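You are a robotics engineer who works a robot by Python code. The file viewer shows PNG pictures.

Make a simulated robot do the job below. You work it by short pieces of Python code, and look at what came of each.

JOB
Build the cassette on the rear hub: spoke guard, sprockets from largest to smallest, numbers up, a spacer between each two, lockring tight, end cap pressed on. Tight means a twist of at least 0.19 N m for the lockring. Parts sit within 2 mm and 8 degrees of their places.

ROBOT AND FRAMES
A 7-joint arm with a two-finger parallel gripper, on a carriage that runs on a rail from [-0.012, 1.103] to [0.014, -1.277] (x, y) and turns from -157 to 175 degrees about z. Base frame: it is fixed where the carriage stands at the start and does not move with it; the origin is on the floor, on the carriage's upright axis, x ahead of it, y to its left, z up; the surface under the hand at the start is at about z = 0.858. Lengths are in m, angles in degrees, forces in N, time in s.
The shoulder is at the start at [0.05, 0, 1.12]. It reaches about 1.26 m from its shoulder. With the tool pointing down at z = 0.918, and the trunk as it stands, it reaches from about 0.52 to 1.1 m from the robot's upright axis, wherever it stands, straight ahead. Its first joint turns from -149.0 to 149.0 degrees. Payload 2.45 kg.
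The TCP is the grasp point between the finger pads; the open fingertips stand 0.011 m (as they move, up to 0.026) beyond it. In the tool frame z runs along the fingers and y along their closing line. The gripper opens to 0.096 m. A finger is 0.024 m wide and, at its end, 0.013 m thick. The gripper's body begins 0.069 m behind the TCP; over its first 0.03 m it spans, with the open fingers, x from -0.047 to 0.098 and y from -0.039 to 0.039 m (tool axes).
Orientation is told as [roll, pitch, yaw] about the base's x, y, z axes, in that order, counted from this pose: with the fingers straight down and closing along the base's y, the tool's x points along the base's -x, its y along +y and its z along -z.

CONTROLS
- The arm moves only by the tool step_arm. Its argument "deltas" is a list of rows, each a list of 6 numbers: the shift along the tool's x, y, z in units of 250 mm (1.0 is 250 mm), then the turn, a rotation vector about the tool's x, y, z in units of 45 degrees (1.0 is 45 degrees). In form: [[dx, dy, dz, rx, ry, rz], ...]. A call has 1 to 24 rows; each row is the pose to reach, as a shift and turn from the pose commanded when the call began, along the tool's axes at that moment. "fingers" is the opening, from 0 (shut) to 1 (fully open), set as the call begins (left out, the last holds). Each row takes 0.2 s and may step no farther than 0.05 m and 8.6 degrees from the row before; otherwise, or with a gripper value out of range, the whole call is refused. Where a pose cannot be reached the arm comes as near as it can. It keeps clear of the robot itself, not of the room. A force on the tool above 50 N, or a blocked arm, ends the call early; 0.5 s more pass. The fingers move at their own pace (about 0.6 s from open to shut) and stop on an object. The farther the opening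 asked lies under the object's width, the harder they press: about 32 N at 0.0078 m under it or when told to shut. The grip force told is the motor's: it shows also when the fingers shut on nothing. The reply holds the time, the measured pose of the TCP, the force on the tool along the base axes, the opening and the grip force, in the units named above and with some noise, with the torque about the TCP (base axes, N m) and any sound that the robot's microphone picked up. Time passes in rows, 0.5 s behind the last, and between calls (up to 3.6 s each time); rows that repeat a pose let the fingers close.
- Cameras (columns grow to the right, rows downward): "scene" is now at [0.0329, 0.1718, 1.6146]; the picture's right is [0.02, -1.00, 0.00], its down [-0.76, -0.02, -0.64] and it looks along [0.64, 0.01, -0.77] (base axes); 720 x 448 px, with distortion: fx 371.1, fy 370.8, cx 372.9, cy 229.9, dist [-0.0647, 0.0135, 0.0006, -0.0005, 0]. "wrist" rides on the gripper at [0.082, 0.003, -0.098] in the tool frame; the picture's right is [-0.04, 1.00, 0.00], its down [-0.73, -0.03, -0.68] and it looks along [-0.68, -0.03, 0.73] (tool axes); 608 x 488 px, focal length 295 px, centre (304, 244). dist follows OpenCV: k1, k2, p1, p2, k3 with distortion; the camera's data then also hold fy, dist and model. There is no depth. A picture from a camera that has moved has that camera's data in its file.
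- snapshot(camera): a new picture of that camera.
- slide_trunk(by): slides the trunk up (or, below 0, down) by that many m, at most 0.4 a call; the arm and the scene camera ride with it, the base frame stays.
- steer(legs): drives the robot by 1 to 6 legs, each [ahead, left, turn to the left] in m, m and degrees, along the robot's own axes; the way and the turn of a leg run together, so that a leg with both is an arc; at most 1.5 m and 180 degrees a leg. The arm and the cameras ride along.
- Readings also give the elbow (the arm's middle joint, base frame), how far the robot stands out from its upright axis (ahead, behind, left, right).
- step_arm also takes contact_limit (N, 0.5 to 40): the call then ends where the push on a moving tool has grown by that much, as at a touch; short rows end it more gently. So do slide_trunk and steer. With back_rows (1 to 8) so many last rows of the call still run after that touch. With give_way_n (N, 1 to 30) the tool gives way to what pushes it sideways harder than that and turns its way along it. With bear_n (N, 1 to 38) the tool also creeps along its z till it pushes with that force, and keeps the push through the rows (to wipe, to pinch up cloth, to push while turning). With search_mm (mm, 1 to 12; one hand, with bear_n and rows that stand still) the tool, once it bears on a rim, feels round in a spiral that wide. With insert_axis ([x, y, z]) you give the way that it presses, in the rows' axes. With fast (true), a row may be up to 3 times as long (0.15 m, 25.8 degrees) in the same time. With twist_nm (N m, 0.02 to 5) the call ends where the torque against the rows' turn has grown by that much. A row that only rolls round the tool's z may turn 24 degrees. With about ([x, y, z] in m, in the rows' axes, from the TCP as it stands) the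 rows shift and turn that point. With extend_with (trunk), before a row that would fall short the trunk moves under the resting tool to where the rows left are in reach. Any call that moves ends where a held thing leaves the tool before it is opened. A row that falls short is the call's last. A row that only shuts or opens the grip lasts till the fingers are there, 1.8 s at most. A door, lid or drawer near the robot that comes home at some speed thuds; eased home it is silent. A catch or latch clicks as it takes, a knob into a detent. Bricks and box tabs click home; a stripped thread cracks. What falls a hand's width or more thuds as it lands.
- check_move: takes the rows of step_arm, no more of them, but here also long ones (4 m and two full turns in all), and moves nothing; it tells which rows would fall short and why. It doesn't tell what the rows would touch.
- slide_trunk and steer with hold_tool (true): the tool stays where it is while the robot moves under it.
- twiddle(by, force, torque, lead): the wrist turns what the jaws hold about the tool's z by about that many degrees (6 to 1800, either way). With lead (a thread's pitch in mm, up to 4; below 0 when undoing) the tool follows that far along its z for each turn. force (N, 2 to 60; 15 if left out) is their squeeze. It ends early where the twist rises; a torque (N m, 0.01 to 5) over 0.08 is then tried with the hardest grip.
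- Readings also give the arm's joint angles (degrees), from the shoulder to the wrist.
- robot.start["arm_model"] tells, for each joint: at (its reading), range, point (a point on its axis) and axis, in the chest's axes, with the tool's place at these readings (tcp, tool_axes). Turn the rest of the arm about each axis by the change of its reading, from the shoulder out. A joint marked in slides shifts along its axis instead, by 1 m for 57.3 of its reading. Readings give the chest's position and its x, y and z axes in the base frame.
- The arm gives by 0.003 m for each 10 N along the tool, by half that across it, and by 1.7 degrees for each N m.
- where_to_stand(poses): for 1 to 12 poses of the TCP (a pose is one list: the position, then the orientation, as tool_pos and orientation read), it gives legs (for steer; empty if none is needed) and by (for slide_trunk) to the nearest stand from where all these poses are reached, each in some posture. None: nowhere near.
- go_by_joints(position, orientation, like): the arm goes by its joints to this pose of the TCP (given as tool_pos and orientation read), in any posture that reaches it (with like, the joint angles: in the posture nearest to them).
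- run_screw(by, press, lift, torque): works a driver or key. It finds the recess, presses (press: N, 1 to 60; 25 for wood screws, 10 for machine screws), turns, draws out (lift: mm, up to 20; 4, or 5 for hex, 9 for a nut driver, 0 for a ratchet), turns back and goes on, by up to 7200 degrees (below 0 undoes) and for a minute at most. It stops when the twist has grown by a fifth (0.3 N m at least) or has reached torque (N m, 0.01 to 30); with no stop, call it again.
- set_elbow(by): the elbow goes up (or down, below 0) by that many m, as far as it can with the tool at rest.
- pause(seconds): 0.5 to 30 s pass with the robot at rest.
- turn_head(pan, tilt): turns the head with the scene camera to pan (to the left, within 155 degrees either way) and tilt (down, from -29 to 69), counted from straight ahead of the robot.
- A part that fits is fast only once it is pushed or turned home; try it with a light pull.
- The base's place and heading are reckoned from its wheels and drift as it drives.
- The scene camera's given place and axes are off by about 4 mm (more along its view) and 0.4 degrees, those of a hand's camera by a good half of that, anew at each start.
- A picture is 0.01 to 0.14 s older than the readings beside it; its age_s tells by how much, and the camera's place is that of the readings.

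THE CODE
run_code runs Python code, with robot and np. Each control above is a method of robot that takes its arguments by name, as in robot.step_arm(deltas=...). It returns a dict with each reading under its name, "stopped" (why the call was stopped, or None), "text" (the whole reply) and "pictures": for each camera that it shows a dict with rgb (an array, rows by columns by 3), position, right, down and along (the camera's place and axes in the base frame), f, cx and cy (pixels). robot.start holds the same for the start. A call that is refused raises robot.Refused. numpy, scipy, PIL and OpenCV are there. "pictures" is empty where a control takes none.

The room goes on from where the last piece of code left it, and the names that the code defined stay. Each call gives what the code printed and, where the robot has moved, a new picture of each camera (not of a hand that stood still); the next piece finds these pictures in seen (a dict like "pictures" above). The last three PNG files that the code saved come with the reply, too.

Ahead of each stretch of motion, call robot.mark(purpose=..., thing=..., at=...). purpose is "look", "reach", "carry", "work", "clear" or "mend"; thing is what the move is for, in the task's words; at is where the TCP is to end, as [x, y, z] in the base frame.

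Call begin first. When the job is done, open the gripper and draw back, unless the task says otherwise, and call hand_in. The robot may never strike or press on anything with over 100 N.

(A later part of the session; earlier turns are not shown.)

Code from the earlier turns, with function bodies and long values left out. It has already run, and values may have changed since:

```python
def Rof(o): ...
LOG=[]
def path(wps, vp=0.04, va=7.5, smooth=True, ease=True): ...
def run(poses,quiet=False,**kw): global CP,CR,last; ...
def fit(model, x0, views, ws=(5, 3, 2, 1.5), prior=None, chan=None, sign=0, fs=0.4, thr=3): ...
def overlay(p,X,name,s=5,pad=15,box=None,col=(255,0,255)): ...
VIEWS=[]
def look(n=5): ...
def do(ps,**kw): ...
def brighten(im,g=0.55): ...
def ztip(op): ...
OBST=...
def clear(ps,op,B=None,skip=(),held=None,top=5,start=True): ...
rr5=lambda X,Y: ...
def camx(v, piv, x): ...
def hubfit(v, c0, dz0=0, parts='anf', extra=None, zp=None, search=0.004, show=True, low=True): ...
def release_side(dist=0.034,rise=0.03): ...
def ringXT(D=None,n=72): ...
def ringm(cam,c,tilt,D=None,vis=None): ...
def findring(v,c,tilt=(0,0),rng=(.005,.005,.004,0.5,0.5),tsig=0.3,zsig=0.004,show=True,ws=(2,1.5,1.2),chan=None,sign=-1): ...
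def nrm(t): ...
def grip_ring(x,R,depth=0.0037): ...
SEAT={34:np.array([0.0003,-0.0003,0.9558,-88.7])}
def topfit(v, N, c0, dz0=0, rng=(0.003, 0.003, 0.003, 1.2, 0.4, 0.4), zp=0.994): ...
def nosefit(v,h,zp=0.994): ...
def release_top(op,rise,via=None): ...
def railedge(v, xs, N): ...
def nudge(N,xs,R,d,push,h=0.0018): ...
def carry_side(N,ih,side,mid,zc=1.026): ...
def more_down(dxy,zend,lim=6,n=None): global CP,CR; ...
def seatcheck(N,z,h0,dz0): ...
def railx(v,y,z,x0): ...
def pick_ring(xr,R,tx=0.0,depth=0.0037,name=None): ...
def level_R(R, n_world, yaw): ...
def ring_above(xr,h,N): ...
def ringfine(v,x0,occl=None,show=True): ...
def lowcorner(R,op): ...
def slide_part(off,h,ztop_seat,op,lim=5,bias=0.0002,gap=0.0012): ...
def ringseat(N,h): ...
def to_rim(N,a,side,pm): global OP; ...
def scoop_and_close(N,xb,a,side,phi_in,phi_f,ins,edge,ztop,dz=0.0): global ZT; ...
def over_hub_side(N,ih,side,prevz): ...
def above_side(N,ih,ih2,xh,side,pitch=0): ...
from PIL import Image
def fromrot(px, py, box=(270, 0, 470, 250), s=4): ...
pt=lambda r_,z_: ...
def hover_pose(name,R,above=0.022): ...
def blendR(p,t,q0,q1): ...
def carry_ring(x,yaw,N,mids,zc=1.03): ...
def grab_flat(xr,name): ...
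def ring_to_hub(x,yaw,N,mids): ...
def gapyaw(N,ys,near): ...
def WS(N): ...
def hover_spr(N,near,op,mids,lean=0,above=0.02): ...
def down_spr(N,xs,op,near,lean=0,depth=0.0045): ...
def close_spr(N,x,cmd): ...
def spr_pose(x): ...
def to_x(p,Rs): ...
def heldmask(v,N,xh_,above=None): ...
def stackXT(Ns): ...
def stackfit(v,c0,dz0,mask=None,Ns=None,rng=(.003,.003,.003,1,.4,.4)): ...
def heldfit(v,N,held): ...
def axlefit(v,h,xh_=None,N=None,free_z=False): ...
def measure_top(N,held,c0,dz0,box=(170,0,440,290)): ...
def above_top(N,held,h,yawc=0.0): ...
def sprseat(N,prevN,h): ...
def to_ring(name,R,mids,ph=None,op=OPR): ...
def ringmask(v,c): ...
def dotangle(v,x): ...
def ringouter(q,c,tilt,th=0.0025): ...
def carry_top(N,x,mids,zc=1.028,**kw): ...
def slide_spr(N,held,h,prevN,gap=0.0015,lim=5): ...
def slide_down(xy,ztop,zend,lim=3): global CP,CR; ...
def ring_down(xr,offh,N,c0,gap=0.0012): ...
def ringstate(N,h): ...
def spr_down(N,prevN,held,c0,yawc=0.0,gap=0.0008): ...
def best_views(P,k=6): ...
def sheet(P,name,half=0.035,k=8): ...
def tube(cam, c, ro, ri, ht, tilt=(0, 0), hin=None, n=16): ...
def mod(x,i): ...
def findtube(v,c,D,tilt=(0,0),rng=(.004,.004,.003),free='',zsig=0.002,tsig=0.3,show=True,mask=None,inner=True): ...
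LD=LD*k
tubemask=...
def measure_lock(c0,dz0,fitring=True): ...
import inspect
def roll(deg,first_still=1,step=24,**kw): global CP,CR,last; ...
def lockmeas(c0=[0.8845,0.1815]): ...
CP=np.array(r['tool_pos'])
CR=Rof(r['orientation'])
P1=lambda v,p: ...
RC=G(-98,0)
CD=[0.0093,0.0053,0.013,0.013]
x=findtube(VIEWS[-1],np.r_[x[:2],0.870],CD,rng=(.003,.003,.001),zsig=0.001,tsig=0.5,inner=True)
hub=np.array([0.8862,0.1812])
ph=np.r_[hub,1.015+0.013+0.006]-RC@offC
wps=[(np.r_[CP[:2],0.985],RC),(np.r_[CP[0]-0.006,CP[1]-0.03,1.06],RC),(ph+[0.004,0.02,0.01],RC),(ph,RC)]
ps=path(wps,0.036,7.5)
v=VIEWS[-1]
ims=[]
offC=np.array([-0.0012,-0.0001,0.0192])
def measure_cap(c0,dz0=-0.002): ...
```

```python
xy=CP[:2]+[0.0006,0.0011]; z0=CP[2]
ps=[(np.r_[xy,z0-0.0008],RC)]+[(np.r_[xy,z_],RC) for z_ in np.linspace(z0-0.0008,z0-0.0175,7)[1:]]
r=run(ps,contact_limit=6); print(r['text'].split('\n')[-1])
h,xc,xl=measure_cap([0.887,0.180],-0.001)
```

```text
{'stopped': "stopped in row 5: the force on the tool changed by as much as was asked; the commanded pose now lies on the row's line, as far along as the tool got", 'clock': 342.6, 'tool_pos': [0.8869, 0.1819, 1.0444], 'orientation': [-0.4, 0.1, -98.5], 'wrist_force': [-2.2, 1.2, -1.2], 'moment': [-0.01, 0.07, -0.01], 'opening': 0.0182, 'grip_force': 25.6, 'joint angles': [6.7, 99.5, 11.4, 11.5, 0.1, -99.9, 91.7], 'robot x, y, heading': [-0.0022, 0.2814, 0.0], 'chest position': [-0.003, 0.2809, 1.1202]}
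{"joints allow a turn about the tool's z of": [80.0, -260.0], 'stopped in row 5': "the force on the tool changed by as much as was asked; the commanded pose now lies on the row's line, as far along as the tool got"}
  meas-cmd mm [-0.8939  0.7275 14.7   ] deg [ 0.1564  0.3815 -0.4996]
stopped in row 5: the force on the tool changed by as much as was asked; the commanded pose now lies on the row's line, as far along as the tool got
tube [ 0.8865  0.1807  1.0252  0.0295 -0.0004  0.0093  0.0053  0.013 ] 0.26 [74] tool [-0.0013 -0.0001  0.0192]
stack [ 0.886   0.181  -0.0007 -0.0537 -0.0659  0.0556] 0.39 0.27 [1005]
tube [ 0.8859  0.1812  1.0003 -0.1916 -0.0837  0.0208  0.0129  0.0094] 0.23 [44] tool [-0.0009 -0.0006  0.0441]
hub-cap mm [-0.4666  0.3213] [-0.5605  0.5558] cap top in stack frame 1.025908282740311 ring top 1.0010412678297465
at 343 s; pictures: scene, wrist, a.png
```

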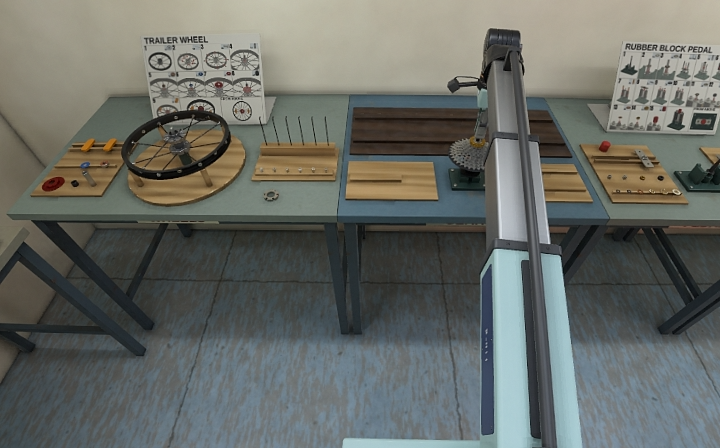

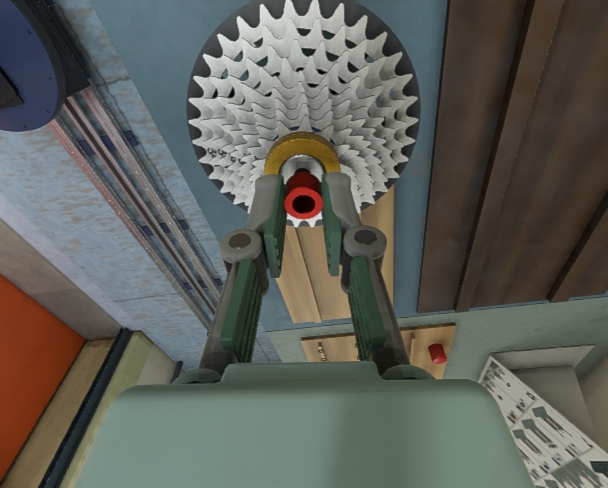

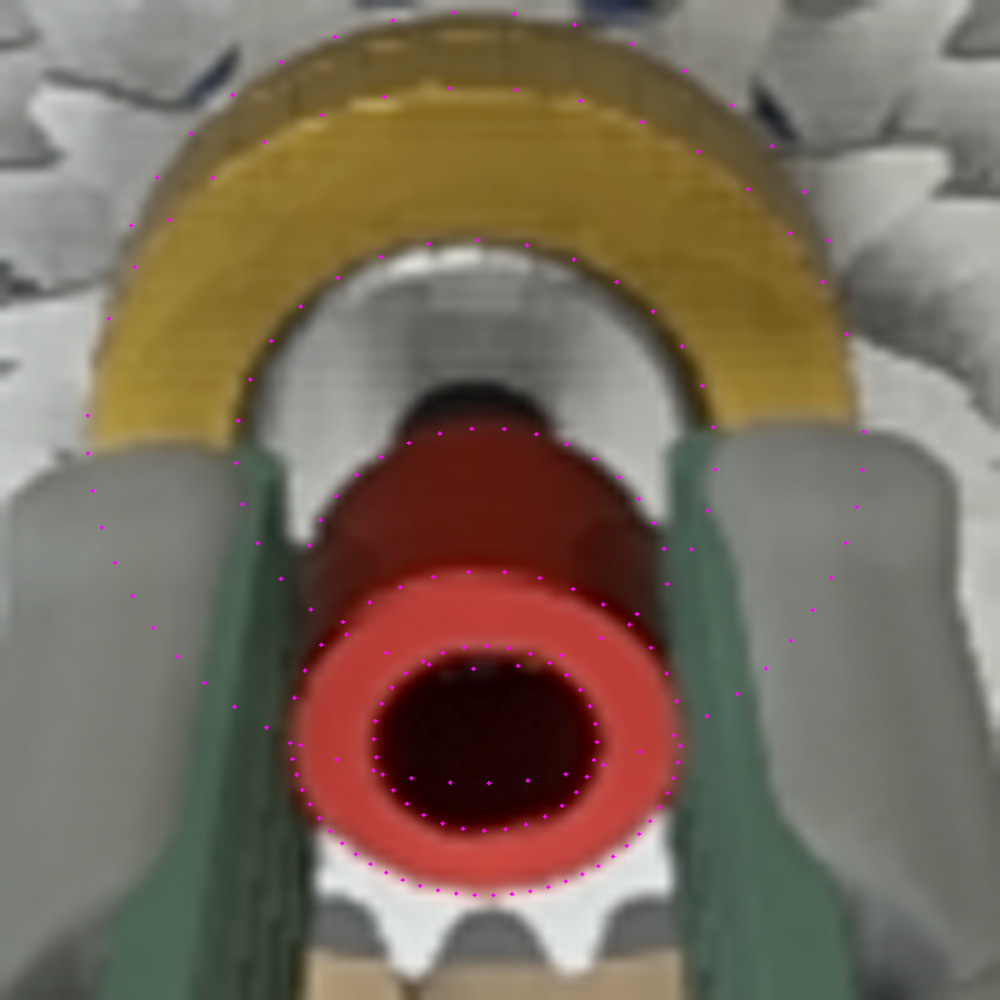

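```python
robot.mark(purpose='work',thing='end cap',at=[float(CP[0]),float(CP[1]),1.0315])
xy=CP[:2]+[-0.0007,0.0004]; z0=CP[2]; Rk=CR.copy()
ps=[(np.r_[xy,z_],Rk) for z_ in np.linspace(z0,z0-0.018,9)[1:]]
r=run(ps,contact_limit=15); print(r['text'])
h,xc,xl=measure_cap([0.886,0.181],-0.001)
```

```text
{'stopped': None, 'clock': 344.4, 'tool_pos': [0.8859, 0.1813, 1.0319], 'orientation': [-0.2, 0.2, -98.5], 'wrist_force': [-0.1, 0.4, 9.5], 'moment': [0.0, -0.07, 0.0], 'opening': 0.0182, 'grip_force': 25.2, 'joint angles': [6.7, 98.6, 11.3, 11.4, 0.1, -98.7, 91.8], 'robot x, y, heading': [-0.0022, 0.2814, 0.0], 'chest position': [-0.0039, 0.2808, 1.1204]}
{"joints allow a turn about the tool's z of": [80.0, -260.0]}
  meas-cmd mm [-0.3 -1.   5.5] deg [ 0.0693 -0.2126 -0.0005]
clock: 344.4
tool_pos: [0.8859, 0.1813, 1.0319]
orientation: [-0.2, 0.2, -98.5]
wrist_force: [-0.1, 0.4, 9.5]
moment: [0.0, -0.07, 0.0]
opening: 0.0182
grip_force: 25.2
joint angles: [6.7, 98.6, 11.3, 11.4, 0.1, -98.7, 91.8]
elbow: [0.7886, 0.1963, 1.2348]
joints allow a turn about the tool's z of: [80.0, -260.0]
trunk travel left (down, up): [-0.625, 0.085]
robot x, y, heading: [-0.0022, 0.2814, 0.0]
stands out: [0.931, 0.267, 1.033, 1.77]
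chest position: [-0.0039, 0.2808, 1.1204]
chest axes: [[1.0, -0.0007, 0.0007], [0.0007, 1.0, -0.0001], [-0.0007, 0.0001, 1.0]]
head pan, tilt: [1.3, 49.9]
tube [ 0.8858  0.1811  1.0074  0.0241 -0.005   0.0093  0.0054  0.013 ] 0.27 [74] tool [-0.0013 -0.0001  0.019 ]
stack [ 0.8856  0.1814 -0.0062 -0.0946  0.1526  0.07  ] 0.35 0.28 [1010]
tube [ 0.8856  0.1823  0.9967 -0.1322 -0.3984  0.0208  0.0128  0.0094] 0.21 [34] tool [-0.0002 -0.0004  0.0297]
hub-cap mm [-0.1671  0.2825] [-0.2349  1.183 ] cap top in stack frame 1.013590883663217 ring top 1.002916518273357
at 344 s; pictures: scene, wrist, a.png
```

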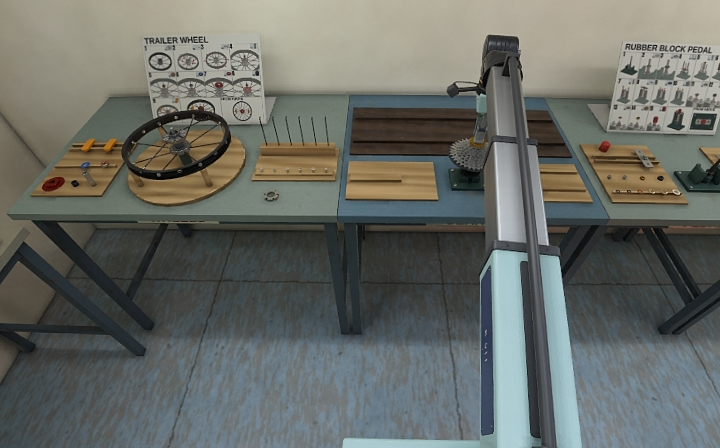

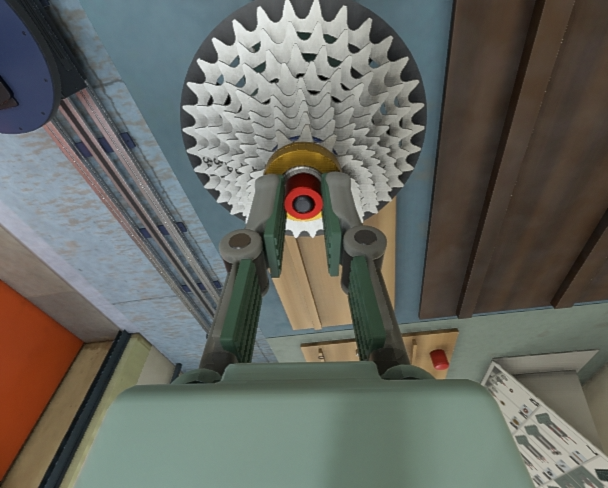

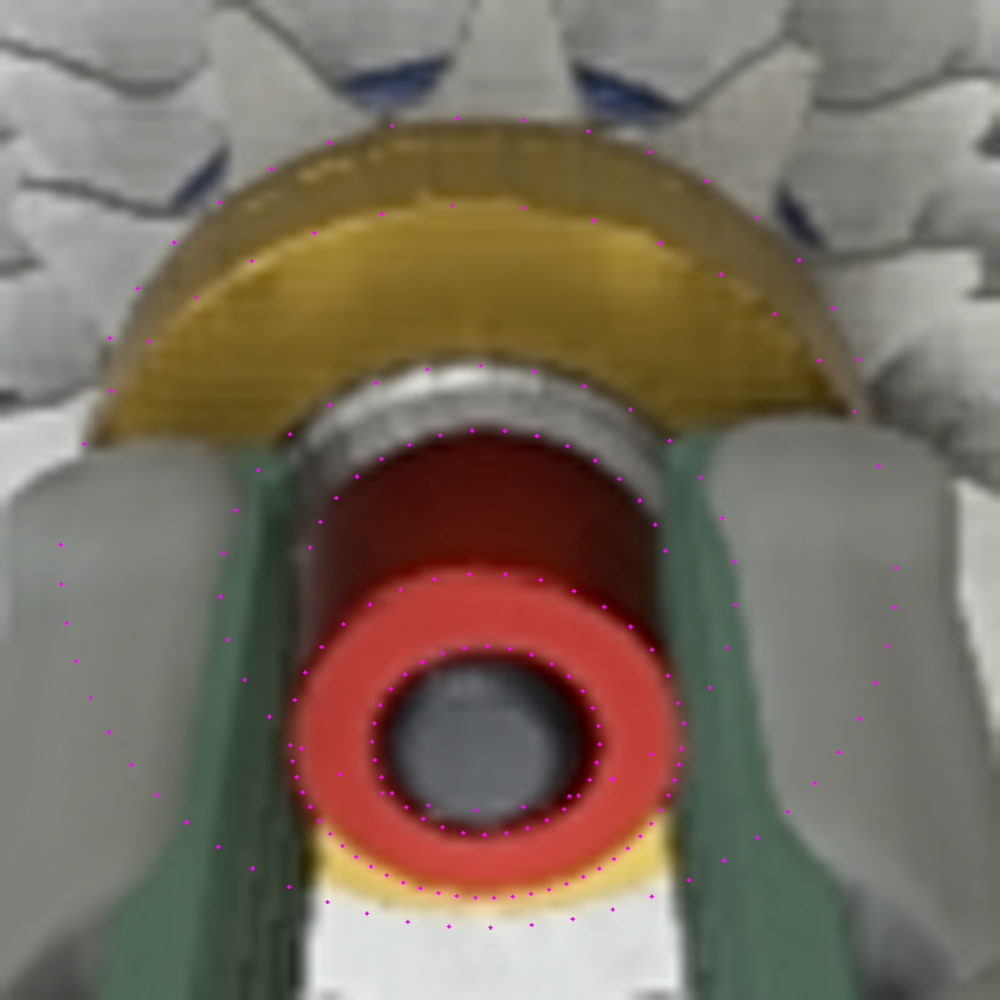

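```python
r=run([(CP.copy(),CR.copy())]*6,bear_n=27,fingers=0.0); print(r['text'])
h,xc,xl=measure_cap([0.886,0.181],-0.001)
```

```text
{'stopped': None, 'clock': 346.8, 'tool_pos': [0.8865, 0.182, 1.0269], 'orientation': [0.0, 0.1, -98.8], 'wrist_force': [2.1, -0.2, 28.0], 'moment': [-0.04, 0.04, -0.17], 'opening': 0.0182, 'grip_force': 25.0, 'joint angles': [6.7, 98.2, 11.3, 11.3, 0.1, -98.3, 92.1], 'robot x, y, heading': [-0.0022, 0.2814, 0.0], 'chest position': [-0.0047, 0.2822, 1.1205]}
{'mean force': [1.88, 0.02, 26.14], "joints allow a turn about the tool's z of": [80.0, -260.0], 'heard': 'snap'}
  meas-cmd mm [ 0.3 -0.3  0.5] deg [-0.0602 -0.3955 -0.3007]
clock: 346.8
tool_pos: [0.8865, 0.182, 1.0269]
orientation: [0.0, 0.1, -98.8]
wrist_force: [2.1, -0.2, 28.0]
mean force: [1.88, 0.02, 26.14]
moment: [-0.04, 0.04, -0.17]
opening: 0.0182
grip_force: 25.0
joint angles: [6.7, 98.2, 11.3, 11.3, 0.1, -98.3, 92.1]
elbow: [0.7894, 0.1933, 1.2294]
joints allow a turn about the tool's z of: [80.0, -260.0]
trunk travel left (down, up): [-0.625, 0.085]
robot x, y, heading: [-0.0022, 0.2814, 0.0]
stands out: [0.93, 0.267, 1.033, 1.77]
chest position: [-0.0047, 0.2822, 1.1205]
chest axes: [[1.0, -0.0007, 0.002], [0.0007, 1.0, -0.0003], [-0.002, 0.0003, 1.0]]
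head pan, tilt: [1.3, 49.9]
heard: snap
tube [ 0.8861  0.1832  1.0099 -0.0082 -0.0033  0.0093  0.0058  0.013 ] 0.37 [56] tool [ 0.0011 -0.0005  0.017 ]
stack [ 0.8863  0.181  -0.0013 -0.0566  0.0124  0.1436] 0.39 0.27 [989]
tube [ 0.886   0.1802  0.9975  0.8099 -0.0362  0.0207  0.0129  0.0094] 0.19 [33] tool [-0.0019 -0.0002  0.0294]
hub-cap mm [ 0.2062 -2.2028] [-0.0909 -3.0146] cap top in stack frame 1.0112073363737701 ring top 0.9987947661815281
at 347 s; pictures: scene, wrist, a.png
```

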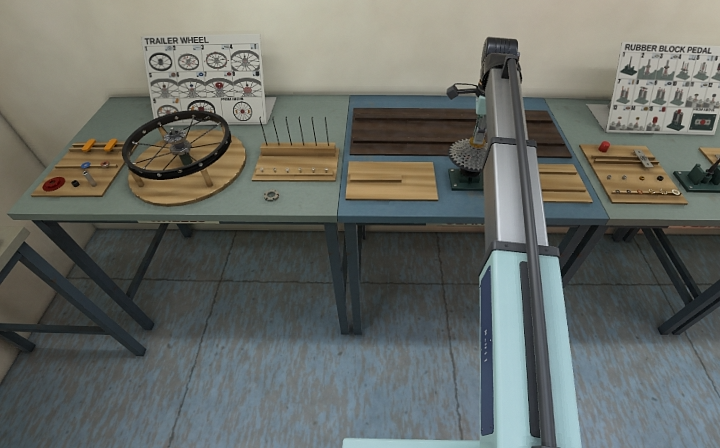

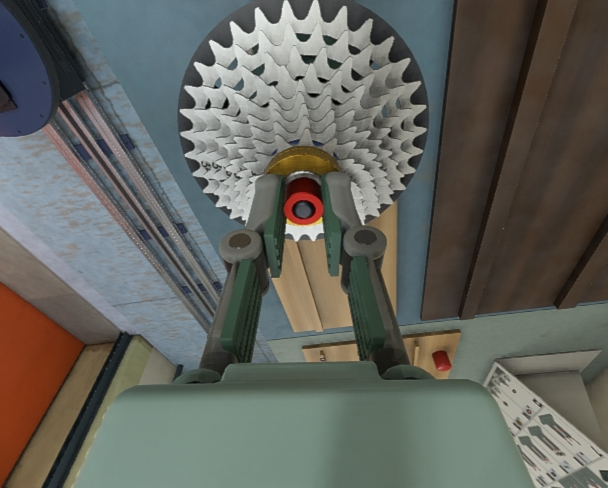

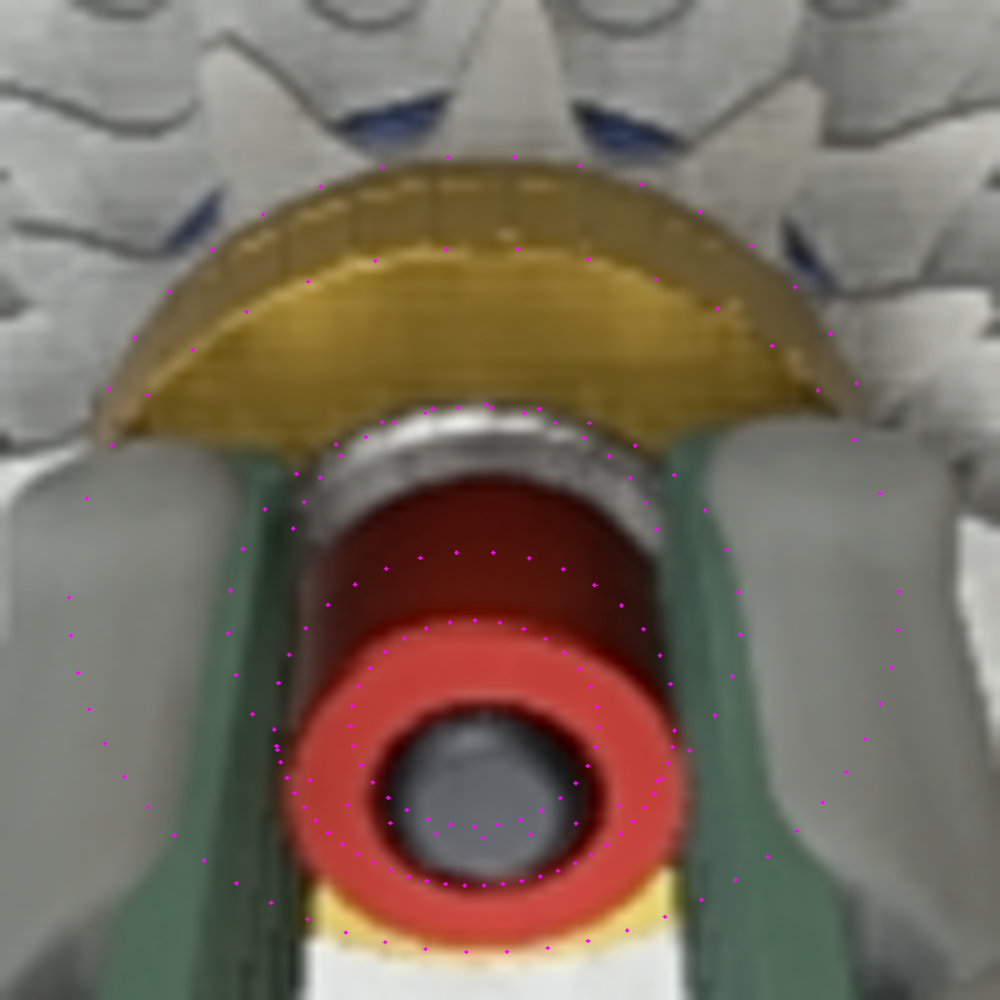

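```python
robot.mark(purpose='work',thing='end cap',at=[0.8865,0.182,1.028])
rows=[[0,0,-d/0.25,0,0,0] for d in (0.003,0.006,0.009,0.011,0.0125,0.0125,0.0125)]
r=robot.step_arm(deltas=rows,contact_limit=34); last=r; print(r['text'])
CP=np.array(r['tool_pos']); CR=Rof(r['orientation'])
```

```text
clock: 348.4
tool_pos: [0.8865, 0.182, 1.0271]
orientation: [-0.2, 0.1, -98.8]
wrist_force: [-0.9, 1.2, -0.6]
mean force: [-0.09, -0.3, 0.39]
moment: [-0.03, -0.06, -0.13]
opening: 0.0182
grip_force: 25.4
joint angles: [6.7, 98.4, 11.3, 11.3, 0.1, -98.6, 92.0]
elbow: [0.7874, 0.1941, 1.2308]
joints allow a turn about the tool's z of: [80.0, -260.0]
trunk travel left (down, up): [-0.625, 0.085]
robot x, y, heading: [-0.0022, 0.2814, 0.0]
stands out: [0.931, 0.267, 1.033, 1.77]
chest position: [-0.0039, 0.28, 1.1202]
chest axes: [[1.0, -0.0007, 0.0], [0.0007, 1.0, 0.0], [0.0, 0.0, 1.0]]
head pan, tilt: [1.3, 49.9]
at 348 s; pictures: scene, wrist
```

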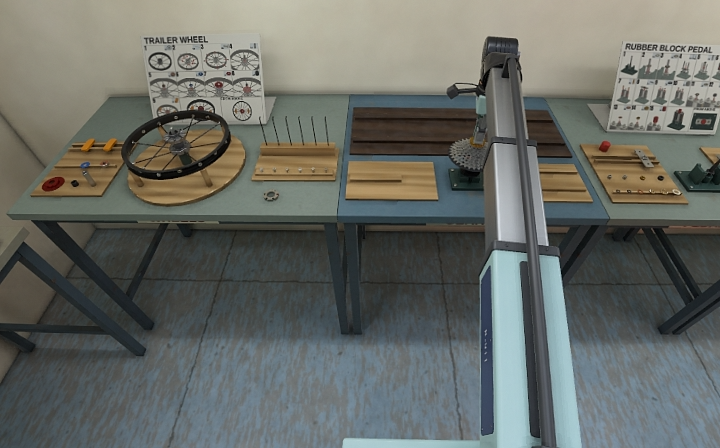

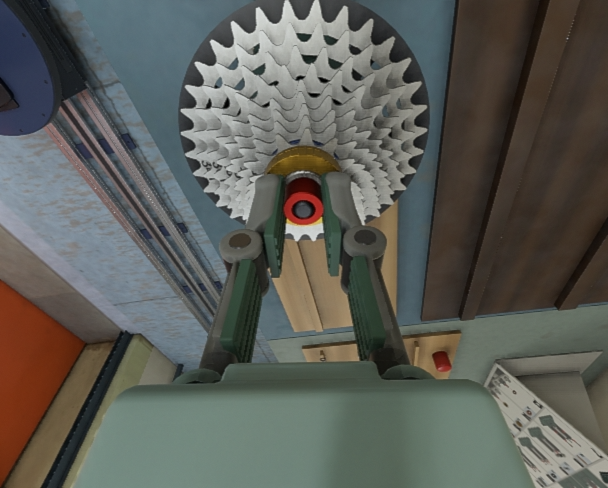

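```python
rows=[[0,0,-d/0.25,0,0,0] for d in (0.001,0.002,0.002,0.002)]
r=robot.step_arm(deltas=rows); last=r; print(r['text'])
CP=np.array(r['tool_pos']); CR=Rof(r['orientation'])
```

```text
clock: 349.3
tool_pos: [0.8865, 0.182, 1.0271]
orientation: [-0.2, 0.2, -98.8]
wrist_force: [-0.9, -0.6, -5.5]
mean force: [-0.97, -0.12, -5.22]
moment: [-0.01, -0.09, -0.14]
opening: 0.0182
grip_force: 25.0
joint angles: [6.7, 98.4, 11.3, 11.3, 0.2, -98.6, 92.0]
elbow: [0.7874, 0.1941, 1.2308]
joints allow a turn about the tool's z of: [80.0, -260.0]
trunk travel left (down, up): [-0.625, 0.085]
robot x, y, heading: [-0.0022, 0.2814, 0.0]
stands out: [0.931, 0.267, 1.033, 1.77]
chest position: [-0.0035, 0.2799, 1.1202]
chest axes: [[1.0, -0.0007, -0.0004], [0.0007, 1.0, 0.0], [0.0004, 0.0, 1.0]]
head pan, tilt: [1.3, 49.9]
at 349 s; pictures: scene, wrist
```

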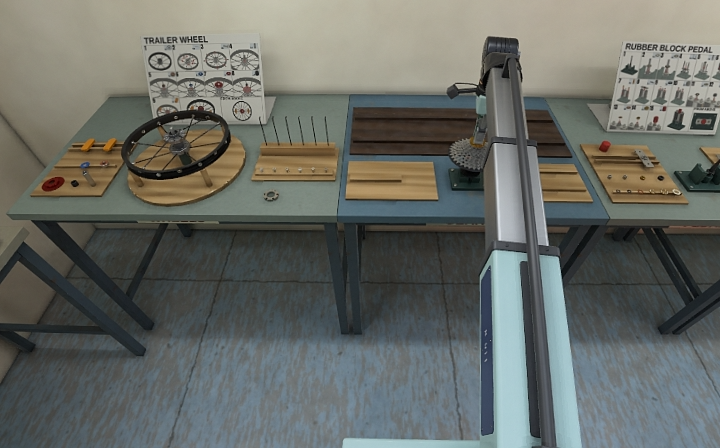

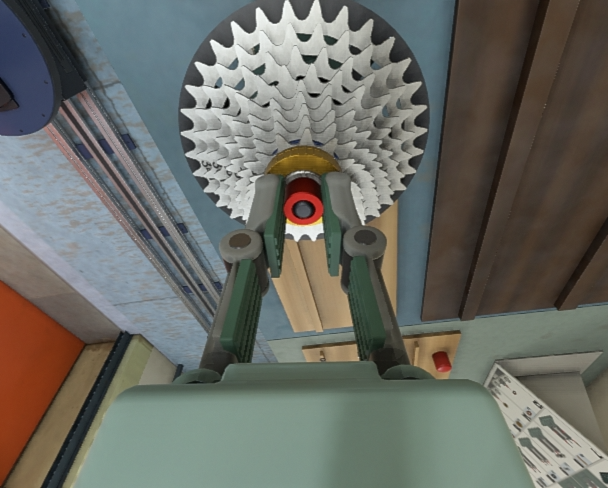

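```python
pe=CP+[0.02,0.15,0.05]
robot.mark(purpose='clear',thing='end cap',at=list(map(float,pe)))
ps=[(CP.copy(),CR.copy())]+path([(CP+[0,0,0.045],CR),(pe,CR)],0.032)
print(clear(ps,0.096,start=False))
r=do(ps,fingers=1.0)
v=look(9); uv=P1(v,[0.886,0.181,0.98]); print(uv)
u0,v0=int(uv[0])-90,int(uv[1])-75
Image.fromarray(v['rgb'][v0:v0+150,u0:u0+180].astype(np.uint8)).resize((1440,1200),Image.LANCZOS).save('a.png')
```

```text
[(('finger', 'lock'), np.float64(31.5), 0), (('finger', 's12'), np.float64(33.3), 0), (('finger', 's14'), np.float64(34.4), 0), (('finger', 'hub'), np.float64(35.1), 0), (('finger', 's16'), np.float64(37.3), 0)]
{'stopped': None, 'clock': 353.2, 'tool_pos': [0.9065, 0.3301, 1.08], 'orientation': [-0.1, 0.1, -98.4], 'wrist_force': [-0.6, 0.9, 0.1], 'moment': [-0.02, 0.01, -0.01], 'opening': 0.0958, 'grip_force': 0.1, 'joint angles': [-3.3, 101.6, 12.0, 12.0, 0.1, -101.7, 101.6], 'robot x, y, heading': [-0.0022, 0.2813, 0.0], 'chest position': [-0.0039, 0.2799, 1.1203]}
{"joints allow a turn about the tool's z of": [70.0, -270.0]}
  meas-cmd mm [ 0.  -1.9  2.9] deg [-0.1138 -0.0839  0.3997]
[311.6498 282.594 ]
at 353 s; pictures: scene, wrist, a.png
```

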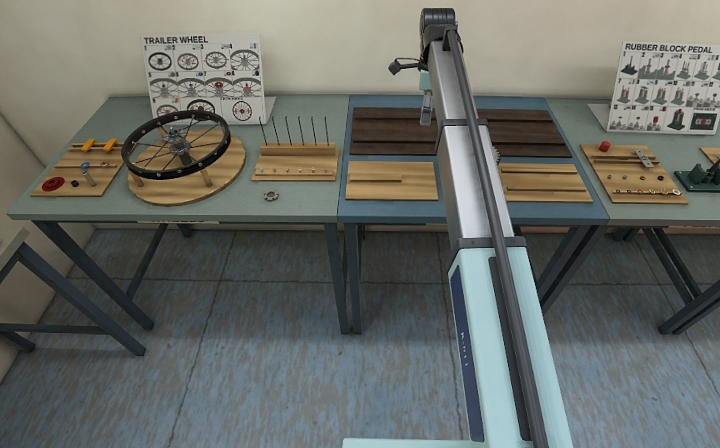

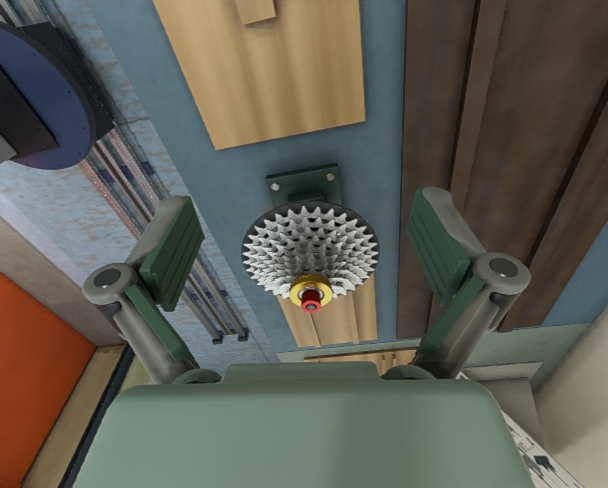

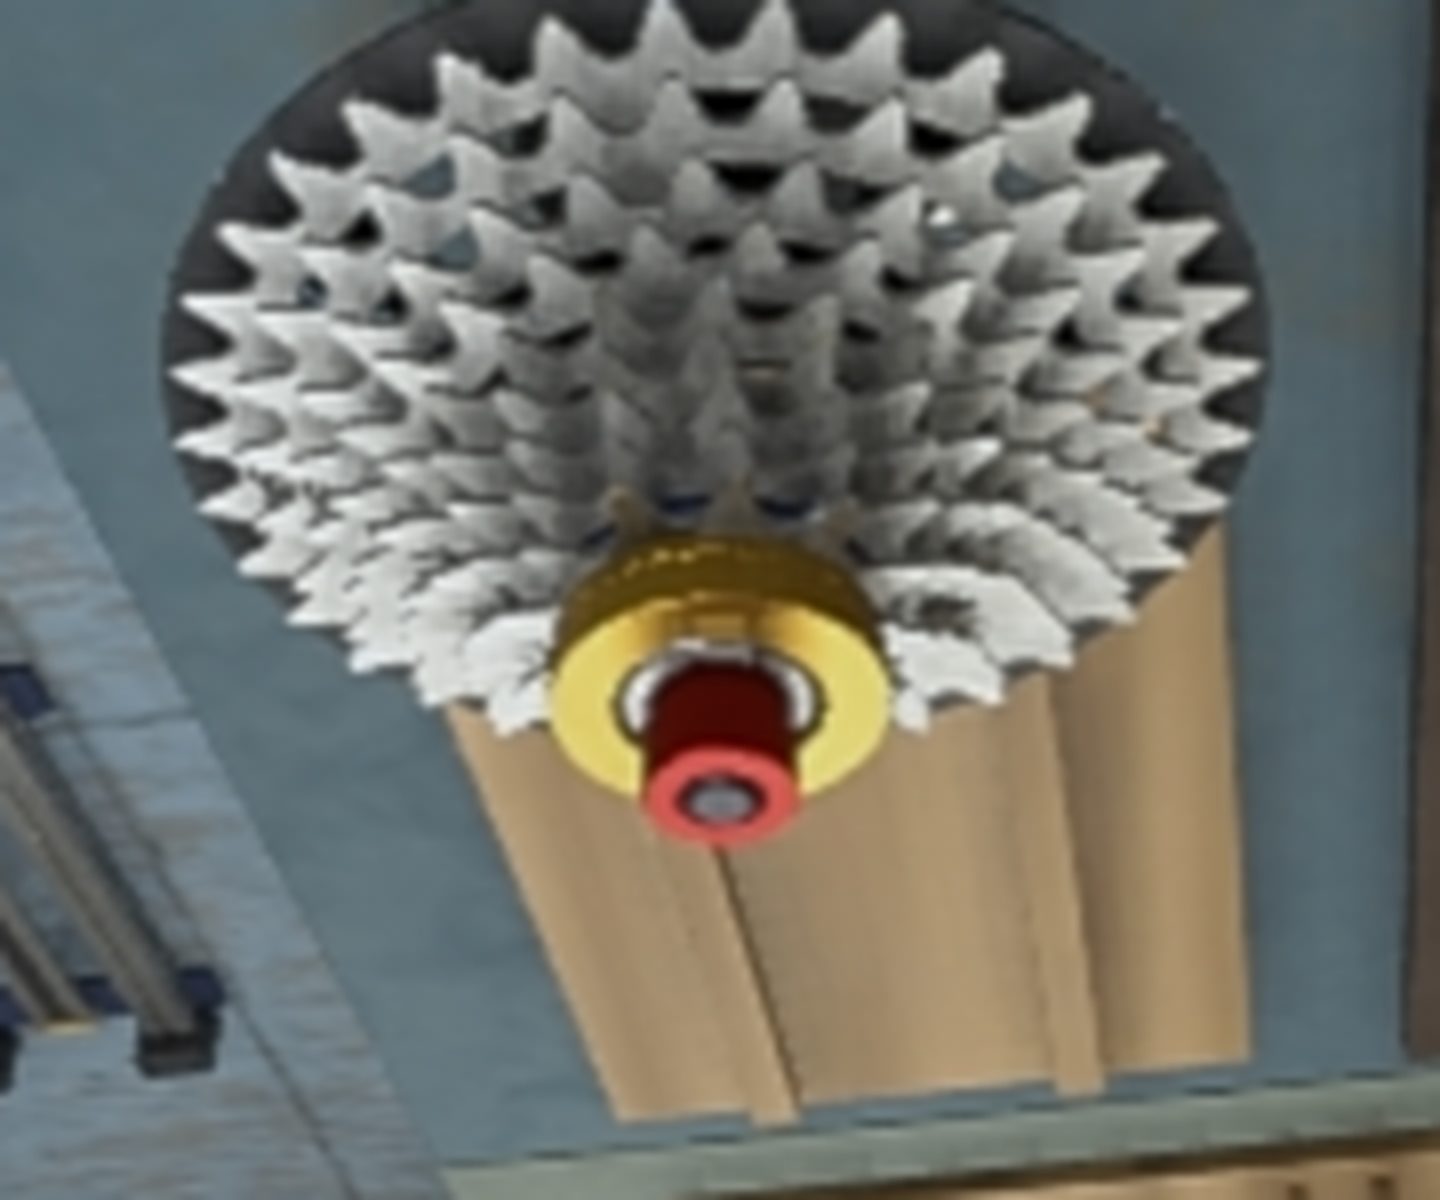

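```python
v=VIEWS[-1]
h=stackfit(v,[0.886,0.183],-0.003,tubemask(v,np.r_[0.886,0.183,0.998],LD)|tubemask(v,np.r_[0.886,0.183,1.011],CD))
q=dict(v); q.pop('_lin',None); pts=[v['_stack']]
for nm,D,z0,mk in (('cap',CD,1.0135,None),('lockring',LD,1.0005,tubemask(v,np.r_[h[:2],1.0135+h[2]],CD))):
    q=dict(v); q.pop('_lin',None)
    if mk is not None: q['mask']=q['mask']|mk
    m=lambda x,_:(q,)+tube(q,x[:3],D[0],D[1],D[2],x[3:5])
    x_,e,n=fit(m,np.r_[h[:2],z0+h[2],0,0],[q],ws=(2,1.5,1.2),prior=lambda x:np.r_[(x[:2]-h[:2])/0.0002,x[3:5]/3]*0.5)
    print(nm,'off-axis mm',(x_[:2]-h[:2])*1000,'top',x_[2]-h[2],'bottom',x_[2]-h[2]-D[2],'tilt',x_[3:5],round(e,2),n); pts.append(m(x_,0)[1])
print({k:SEAT[k] for k in sorted(SEAT)})
Image.fromarray(overlay(v,np.vstack(pts),None,8,box=(230,190,392,325))).save('a.png')
```

```text
stack [ 0.8852  0.1848 -0.0024 -0.057   0.027  -0.3442] 0.44 0.27 [1195]
cap off-axis mm [-0.1189 -0.0155] top 1.0140054174829085 bottom 1.0010054174829086 tilt [-0.2225 -0.0517] 0.14 [96]
lockring off-axis mm [-0.0409 -0.0274] top 1.0008437066697342 bottom 0.9914321066697342 tilt [0.2397 0.1225] 0.17 [63]
{12: array([  0.    ,   0.    ,   0.9895, -89.7194]), 14: array([  0.    ,   0.    ,   0.9857, -89.6495]), 16: array([  0.    ,   0.    ,   0.9813, -89.5666]), 18: array([  0.    ,   0.    ,   0.9772, -88.2649]), 20: array([  0.    ,   0.    ,   0.973 , -90.4049]), 23: array([  0.    ,   0.    ,   0.9688, -89.75  ]), 26: array([  0.    ,   0.    ,   0.9647, -89.8   ]), 30: array([  0.    ,   0.    ,   0.9602, -88.95  ]), 34: array([  0.    ,   0.    ,   0.9558, -89.56  ])}
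at 353 s; pictures: a.png
```

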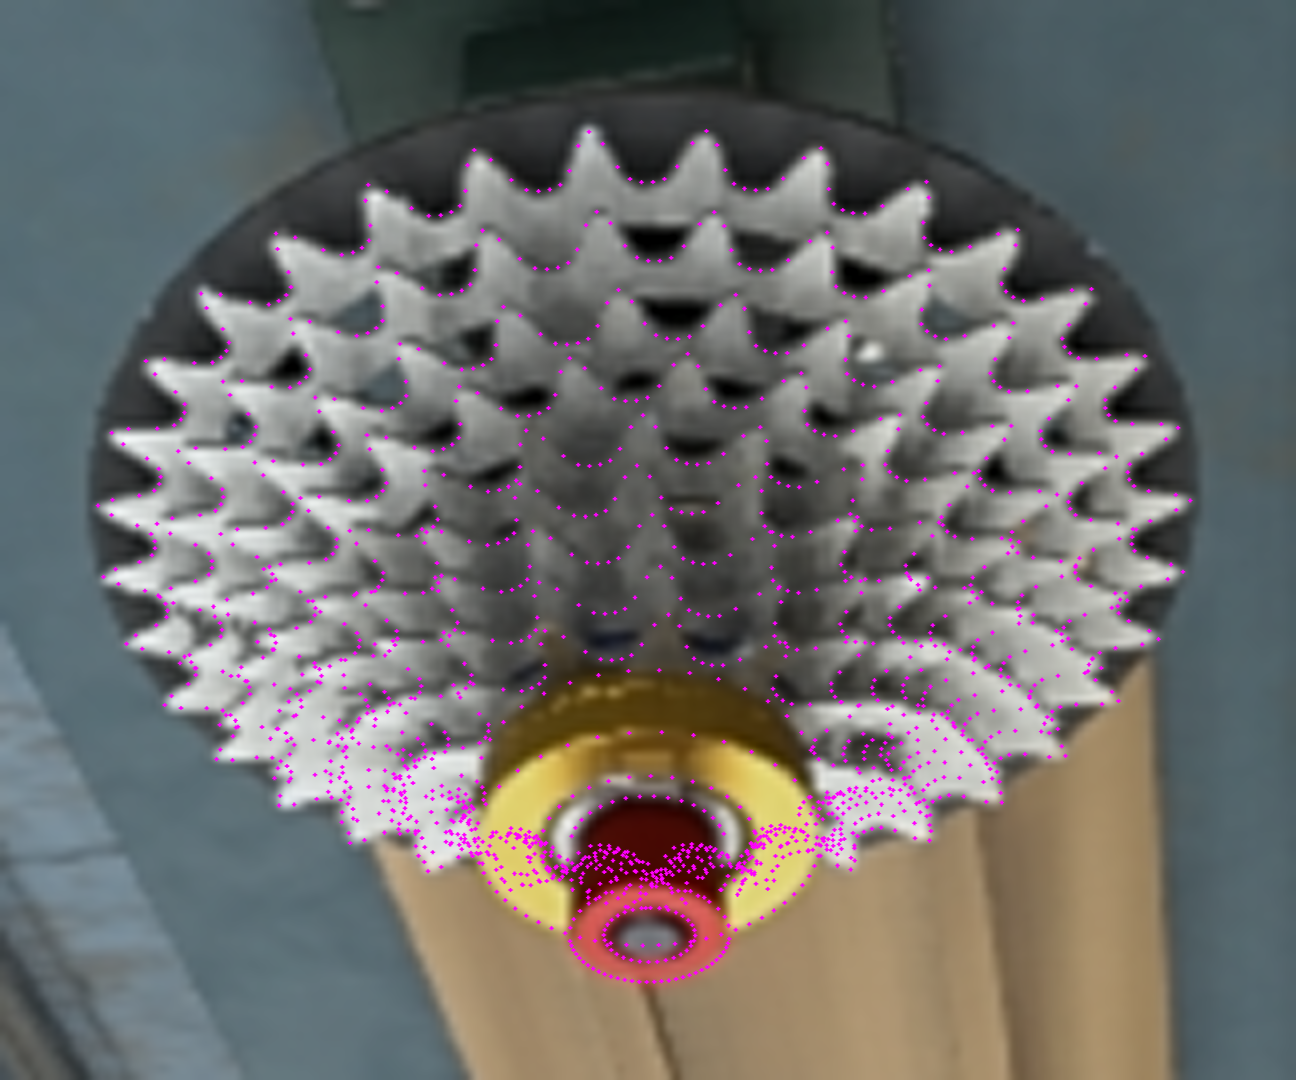

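```python
for i,(r_,cp,cr) in enumerate(LOG):
    f=r_['wrist_force']
    if f[2]>4 or r_['stopped']:
        print(i,r_['clock'],r_['tool_pos'],r_['orientation'],f,r_['opening'],r_['grip_force'],'tip z %.4f'%(r_['tool_pos'][2]-ztip(r_['opening'])),(r_['stopped'] or '')[:18])
for i in range(136,len(VIEWS)): print(i,VIEWS[i]['CP'],VIEWS[i]['rp'],VIEWS[i]['op'])
```

```text
2 8.3 [0.8867, 0.4608, 0.8905] [-0.2, 28.1, -69.0] [0.7, -0.6, 0.8] 0.0837 0.4 tip z 0.8748 stopped in row 4: 
3 9.8 [0.8865, 0.4607, 0.8904] [-0.2, 28.1, -69.0] [0.6, -1.3, 1.3] 0.0837 0.7 tip z 0.8747 stopped in row 5: 
27 64.2 [0.886, 0.1813, 1.0053] [0.2, 0.2, -84.9] [0.3, 0.0, 0.2] 0.0412 12.3 tip z 0.9804 stopped in row 7: 
36 83.6 [0.8402, 0.1344, 0.9903] [91.0, -0.2, -44.5] [-0.5, 1.0, -0.6] 0.0019 29.0 tip z 0.9655 stopped in row 6: 
52 117.6 [0.874, 0.2409, 0.9931] [-89.6, -0.5, 14.7] [0.3, -1.7, -0.7] 0.0023 28.2 tip z 0.9682 stopped in row 6: 
93 191.8 [0.8853, 0.1807, 0.9989] [0.0, 0.5, -123.9] [1.2, 0.9, 1.5] 0.0403 11.6 tip z 0.9739 stopped in row 6: 
107 217.3 [0.8878, 0.1799, 1.0053] [0.3, 0.0, -56.2] [1.2, 0.1, -2.9] 0.0387 6.4 tip z 0.9802 stopped in row 6: 
130 258.3 [0.8848, 0.184, 1.0102] [-1.6, -10.8, -22.3] [-0.6, 0.6, 4.6] 0.0596 19.2 tip z 0.9879 
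154 297.7 [0.8853, 0.1804, 1.0225] [0.1, -0.2, 45.3] [-1.4, 1.1, 0.9] 0.0405 19.3 tip z 0.9975 stopped in row 6: 
160 342.6 [0.8869, 0.1819, 1.0444] [-0.4, 0.1, -98.5] [-2.2, 1.2, -1.2] 0.0182 25.6 tip z 1.0186 stopped in row 5: 
161 344.4 [0.8859, 0.1813, 1.0319] [-0.2, 0.2, -98.5] [-0.1, 0.4, 9.5] 0.0182 25.2 tip z 1.0061 
162 346.8 [0.8865, 0.182, 1.0269] [0.0, 0.1, -98.8] [2.1, -0.2, 28.0] 0.0182 25.0 tip z 1.0011 
136 [0.8834 0.1802 1.0225] [0.8853 0.1804 1.0225] 0.0405
137 [0.8866 0.1824 1.0221] [0.8866 0.1824 1.0221] 0.0405
138 [0.8871 0.1815 1.0202] [0.8871 0.1815 1.0202] 0.0517
139 [0.8874 0.1823 1.0203] [0.8874 0.1823 1.0203] 0.0414
140 [0.8852 0.1822 1.0185] [0.8852 0.1822 1.0185] 0.0413
141 [0.8867 0.183  1.0157] [0.8867 0.183  1.0157] 0.0406
142 [0.8867 0.183  1.0157] [0.8867 0.183  1.0157] 0.0406
143 [0.9164 0.3229 0.9133] [0.9174 0.3244 0.9143] 0.0518
144 [0.9181 0.323  0.8893] [0.9164 0.3236 0.8895] 0.0182
145 [0.8865 0.1826 1.0532] [0.886  0.184  1.0554] 0.0182
146 [0.8872 0.1801 1.0472] [0.8848 0.1808 1.0498] 0.0182
147 [0.8869 0.1819 1.0444] [0.8869 0.1819 1.0444] 0.0182
148 [0.8862 0.1823 1.0264] [0.8859 0.1813 1.0319] 0.0182
149 [0.8865 0.182  1.0269] [0.8865 0.182  1.0269] 0.0182
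150 [0.9065 0.332  1.0771] [0.9065 0.3301 1.08  ] 0.0958
at 353 s; pictures: none, as the robot has not moved
```

```python
OBST['cap']=(np.array([0.8865,0.1815]),0.0093,1.001,1.0145)
pg=np.array([0.8875,0.1805,1.0195])
robot.mark(purpose='mend',thing='lockring',at=list(map(float,pg)))
ps=path([(pg+[0.002,0.015,0.045],RC),(pg+[0,0,0.02],RC),(pg,RC)],0.032)
print(clear(ps,0.058,start=False)); print(np.array([p for p,R in ps]))
r=do(ps,fingers=0.058/0.096)
def lockmeas(c0=[0.887,0.180],dz0=-0.0015):
    v=look(); mk=tubemask(v,np.r_[c0,1.014+dz0],CD)
    h=stackfit(v,c0,dz0,tubemask(v,np.r_[c0,1.001+dz0],LD)|mk)
    mk=tubemask(v,np.r_[h[:2],1.014+h[2]],CD); q=dict(v); q.pop('_lin',None); q['mask']=q['mask']|mk
    m=lambda x,_:(q,)+tube(q,x[:3],LD[0],LD[1],LD[2],x[3:5])
    x_,e,n=fit(m,np.r_[h[:2],1.0005+h[2],0,0],[q],ws=(2,1.5,1.2),prior=lambda x:np.r_[(x[:2]-h[:2])/0.0001,x[3:5]/0.5]*0.5)
    print('hub in tool',CR.T@(np.r_[h[:2],x_[2]]-CP),'ring top %.4f'%(x_[2]-h[2]),'closed tips z %.4f'%(CP[2]-h[2]-ztip(0.041)),round(e,2),n)
    Image.fromarray(brighten(overlay(v,m(x_,0)[1],None,8,box=(240,135,370,260)),0.8)).save('a.png'); return h,x_
h,xl=lockmeas()
```

```text
[(('finger', 'lock'), np.float64(7.2), 6), (('finger', 's12'), np.float64(7.4), 6), (('finger', 'hub'), np.float64(10.8), 6), (('finger', 's14'), np.float64(11.2), 6), (('finger', 's16'), np.float64(15.9), 6)]
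[[0.9046 0.3166 1.0757]
 [0.9007 0.2857 1.0728]
 [0.8969 0.2549 1.07  ]
 [0.893  0.224  1.0671]
 [0.8896 0.1966 1.0588]
 [0.8877 0.182  1.0347]
 [0.8875 0.1805 1.0195]]
{'stopped': None, 'clock': 355.2, 'tool_pos': [0.8859, 0.1802, 1.022], 'orientation': [-0.2, 0.1, -97.8], 'wrist_force': [0.2, -0.5, -0.1], 'moment': [0.0, -0.01, 0.0], 'opening': 0.0579, 'grip_force': 0.0, 'joint angles': [6.9, 97.9, 11.3, 11.3, 0.1, -98.1, 90.9], 'robot x, y, heading': [-0.0022, 0.2814, 0.0], 'chest position': [-0.0039, 0.28, 1.1203]}
{"joints allow a turn about the tool's z of": [80.0, -260.0]}
  meas-cmd mm [-1.6 -0.3  2.5] deg [0.1265 0.1844 0.2002]
stack [ 0.8869  0.1816 -0.0027 -0.3149 -0.1276 -0.1161] 0.36 0.29 [946]
hub in tool [ 0.001  -0.0007  0.0215] ring top 1.0007 closed tips z 0.9973 0.23 [76]
at 355 s; pictures: scene, wrist, a.png
```

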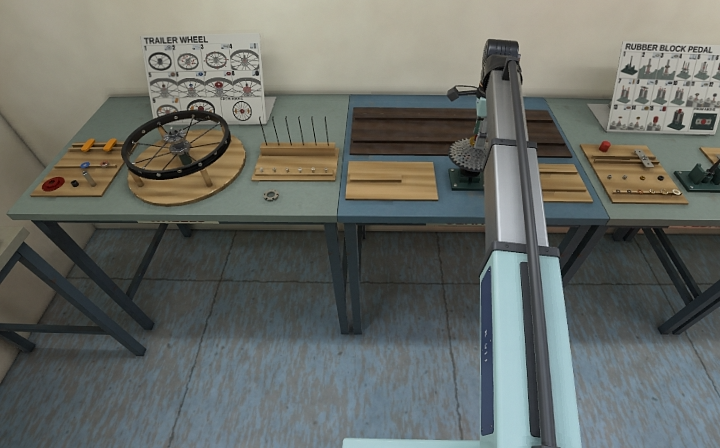

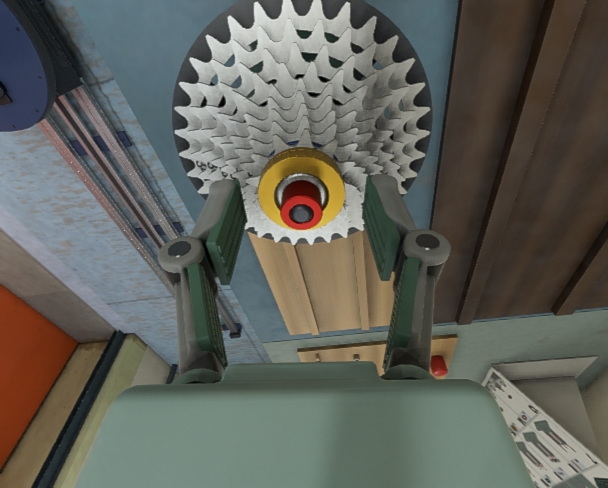

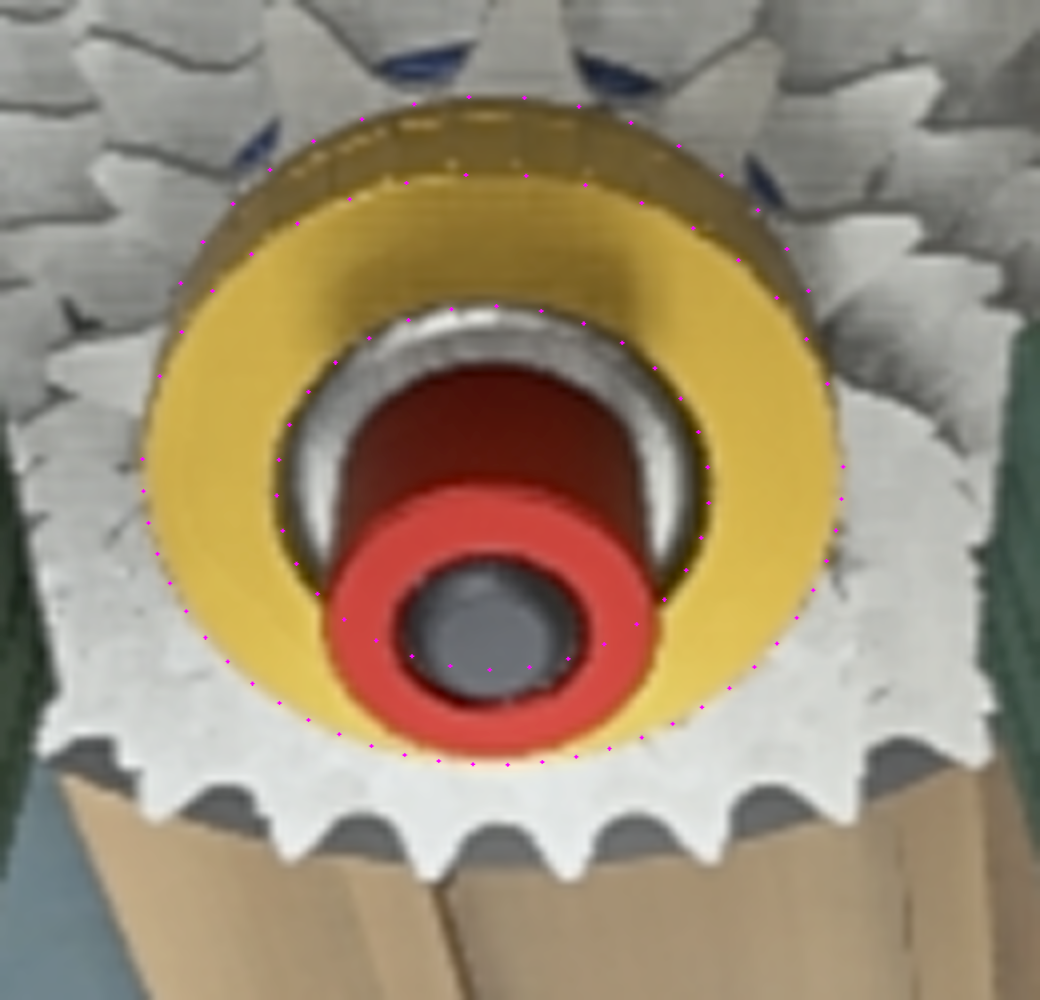

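```python
pg=CP+CR@np.array([0.002,-0.0005,0.0018])
robot.mark(purpose='work',thing='lockring',at=list(map(float,pg)))
r=run([(pg,RC),(pg,RC),(pg,RC)],fingers=0.033/0.096)
h,xl=lockmeas(dz0=-0.0025)
AB=[0,0,0.02]
rows=[[0,0,0,0,0,float(a/45)] for a in (0.75,1.5,2.25,3,3.75,4.5,4.5)]
r=robot.step_arm(deltas=rows,twist_nm=0.45); last=r
CP=np.array(r['tool_pos']); CR=Rof(r['orientation']); print(r['text'])
```

```text
{'stopped': None, 'clock': 356.2, 'tool_pos': [0.886, 0.1809, 1.0208], 'orientation': [-0.2, 0.0, -97.8], 'wrist_force': [1.2, -2.9, 3.0], 'moment': [-0.01, 0.01, -0.16], 'opening': 0.0404, 'grip_force': 25.0, 'joint angles': [6.7, 97.9, 11.3, 11.3, 0.0, -98.0, 91.0], 'robot x, y, heading': [-0.0022, 0.2813, 0.0], 'chest position': [-0.004, 0.2797, 1.1203]}
{'mean force': [-0.3, -2.8, 3.27], "joints allow a turn about the tool's z of": [80.0, -260.0]}
  meas-cmd mm [-1.2832 -1.6501  3.1   ] deg [0.0275 0.1981 0.2   ]
stack [ 0.8874  0.1825 -0.0037 -0.1891 -0.098  -0.1039] 0.35 0.27 [888]
hub in tool [-0.0001  0.0001  0.0206] ring top 1.0008 closed tips z 0.9965 0.24 [61]
clock: 358.4
tool_pos: [0.8854, 0.1819, 1.0217]
orientation: [-0.1, -0.4, -101.5]
wrist_force: [-2.2, -2.4, 2.7]
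moment: [0.0, 0.02, 0.36]
opening: 0.0404
grip_force: 24.9
joint angles: [6.6, 97.9, 11.3, 11.3, -0.3, -98.1, 94.8]
elbow: [0.792, 0.1947, 1.2223]
joints allow a turn about the tool's z of: [70.0, -260.0]
trunk travel left (down, up): [-0.625, 0.085]
robot x, y, heading: [-0.0022, 0.2813, 0.0]
stands out: [0.931, 0.267, 1.033, 1.77]
chest position: [-0.0042, 0.2798, 1.1203]
chest axes: [[1.0, -0.0007, 0.0003], [0.0007, 1.0, 0.0002], [-0.0003, -0.0002, 1.0]]
head pan, tilt: [1.3, 49.9]
at 358 s; pictures: scene, wrist, a.png
```

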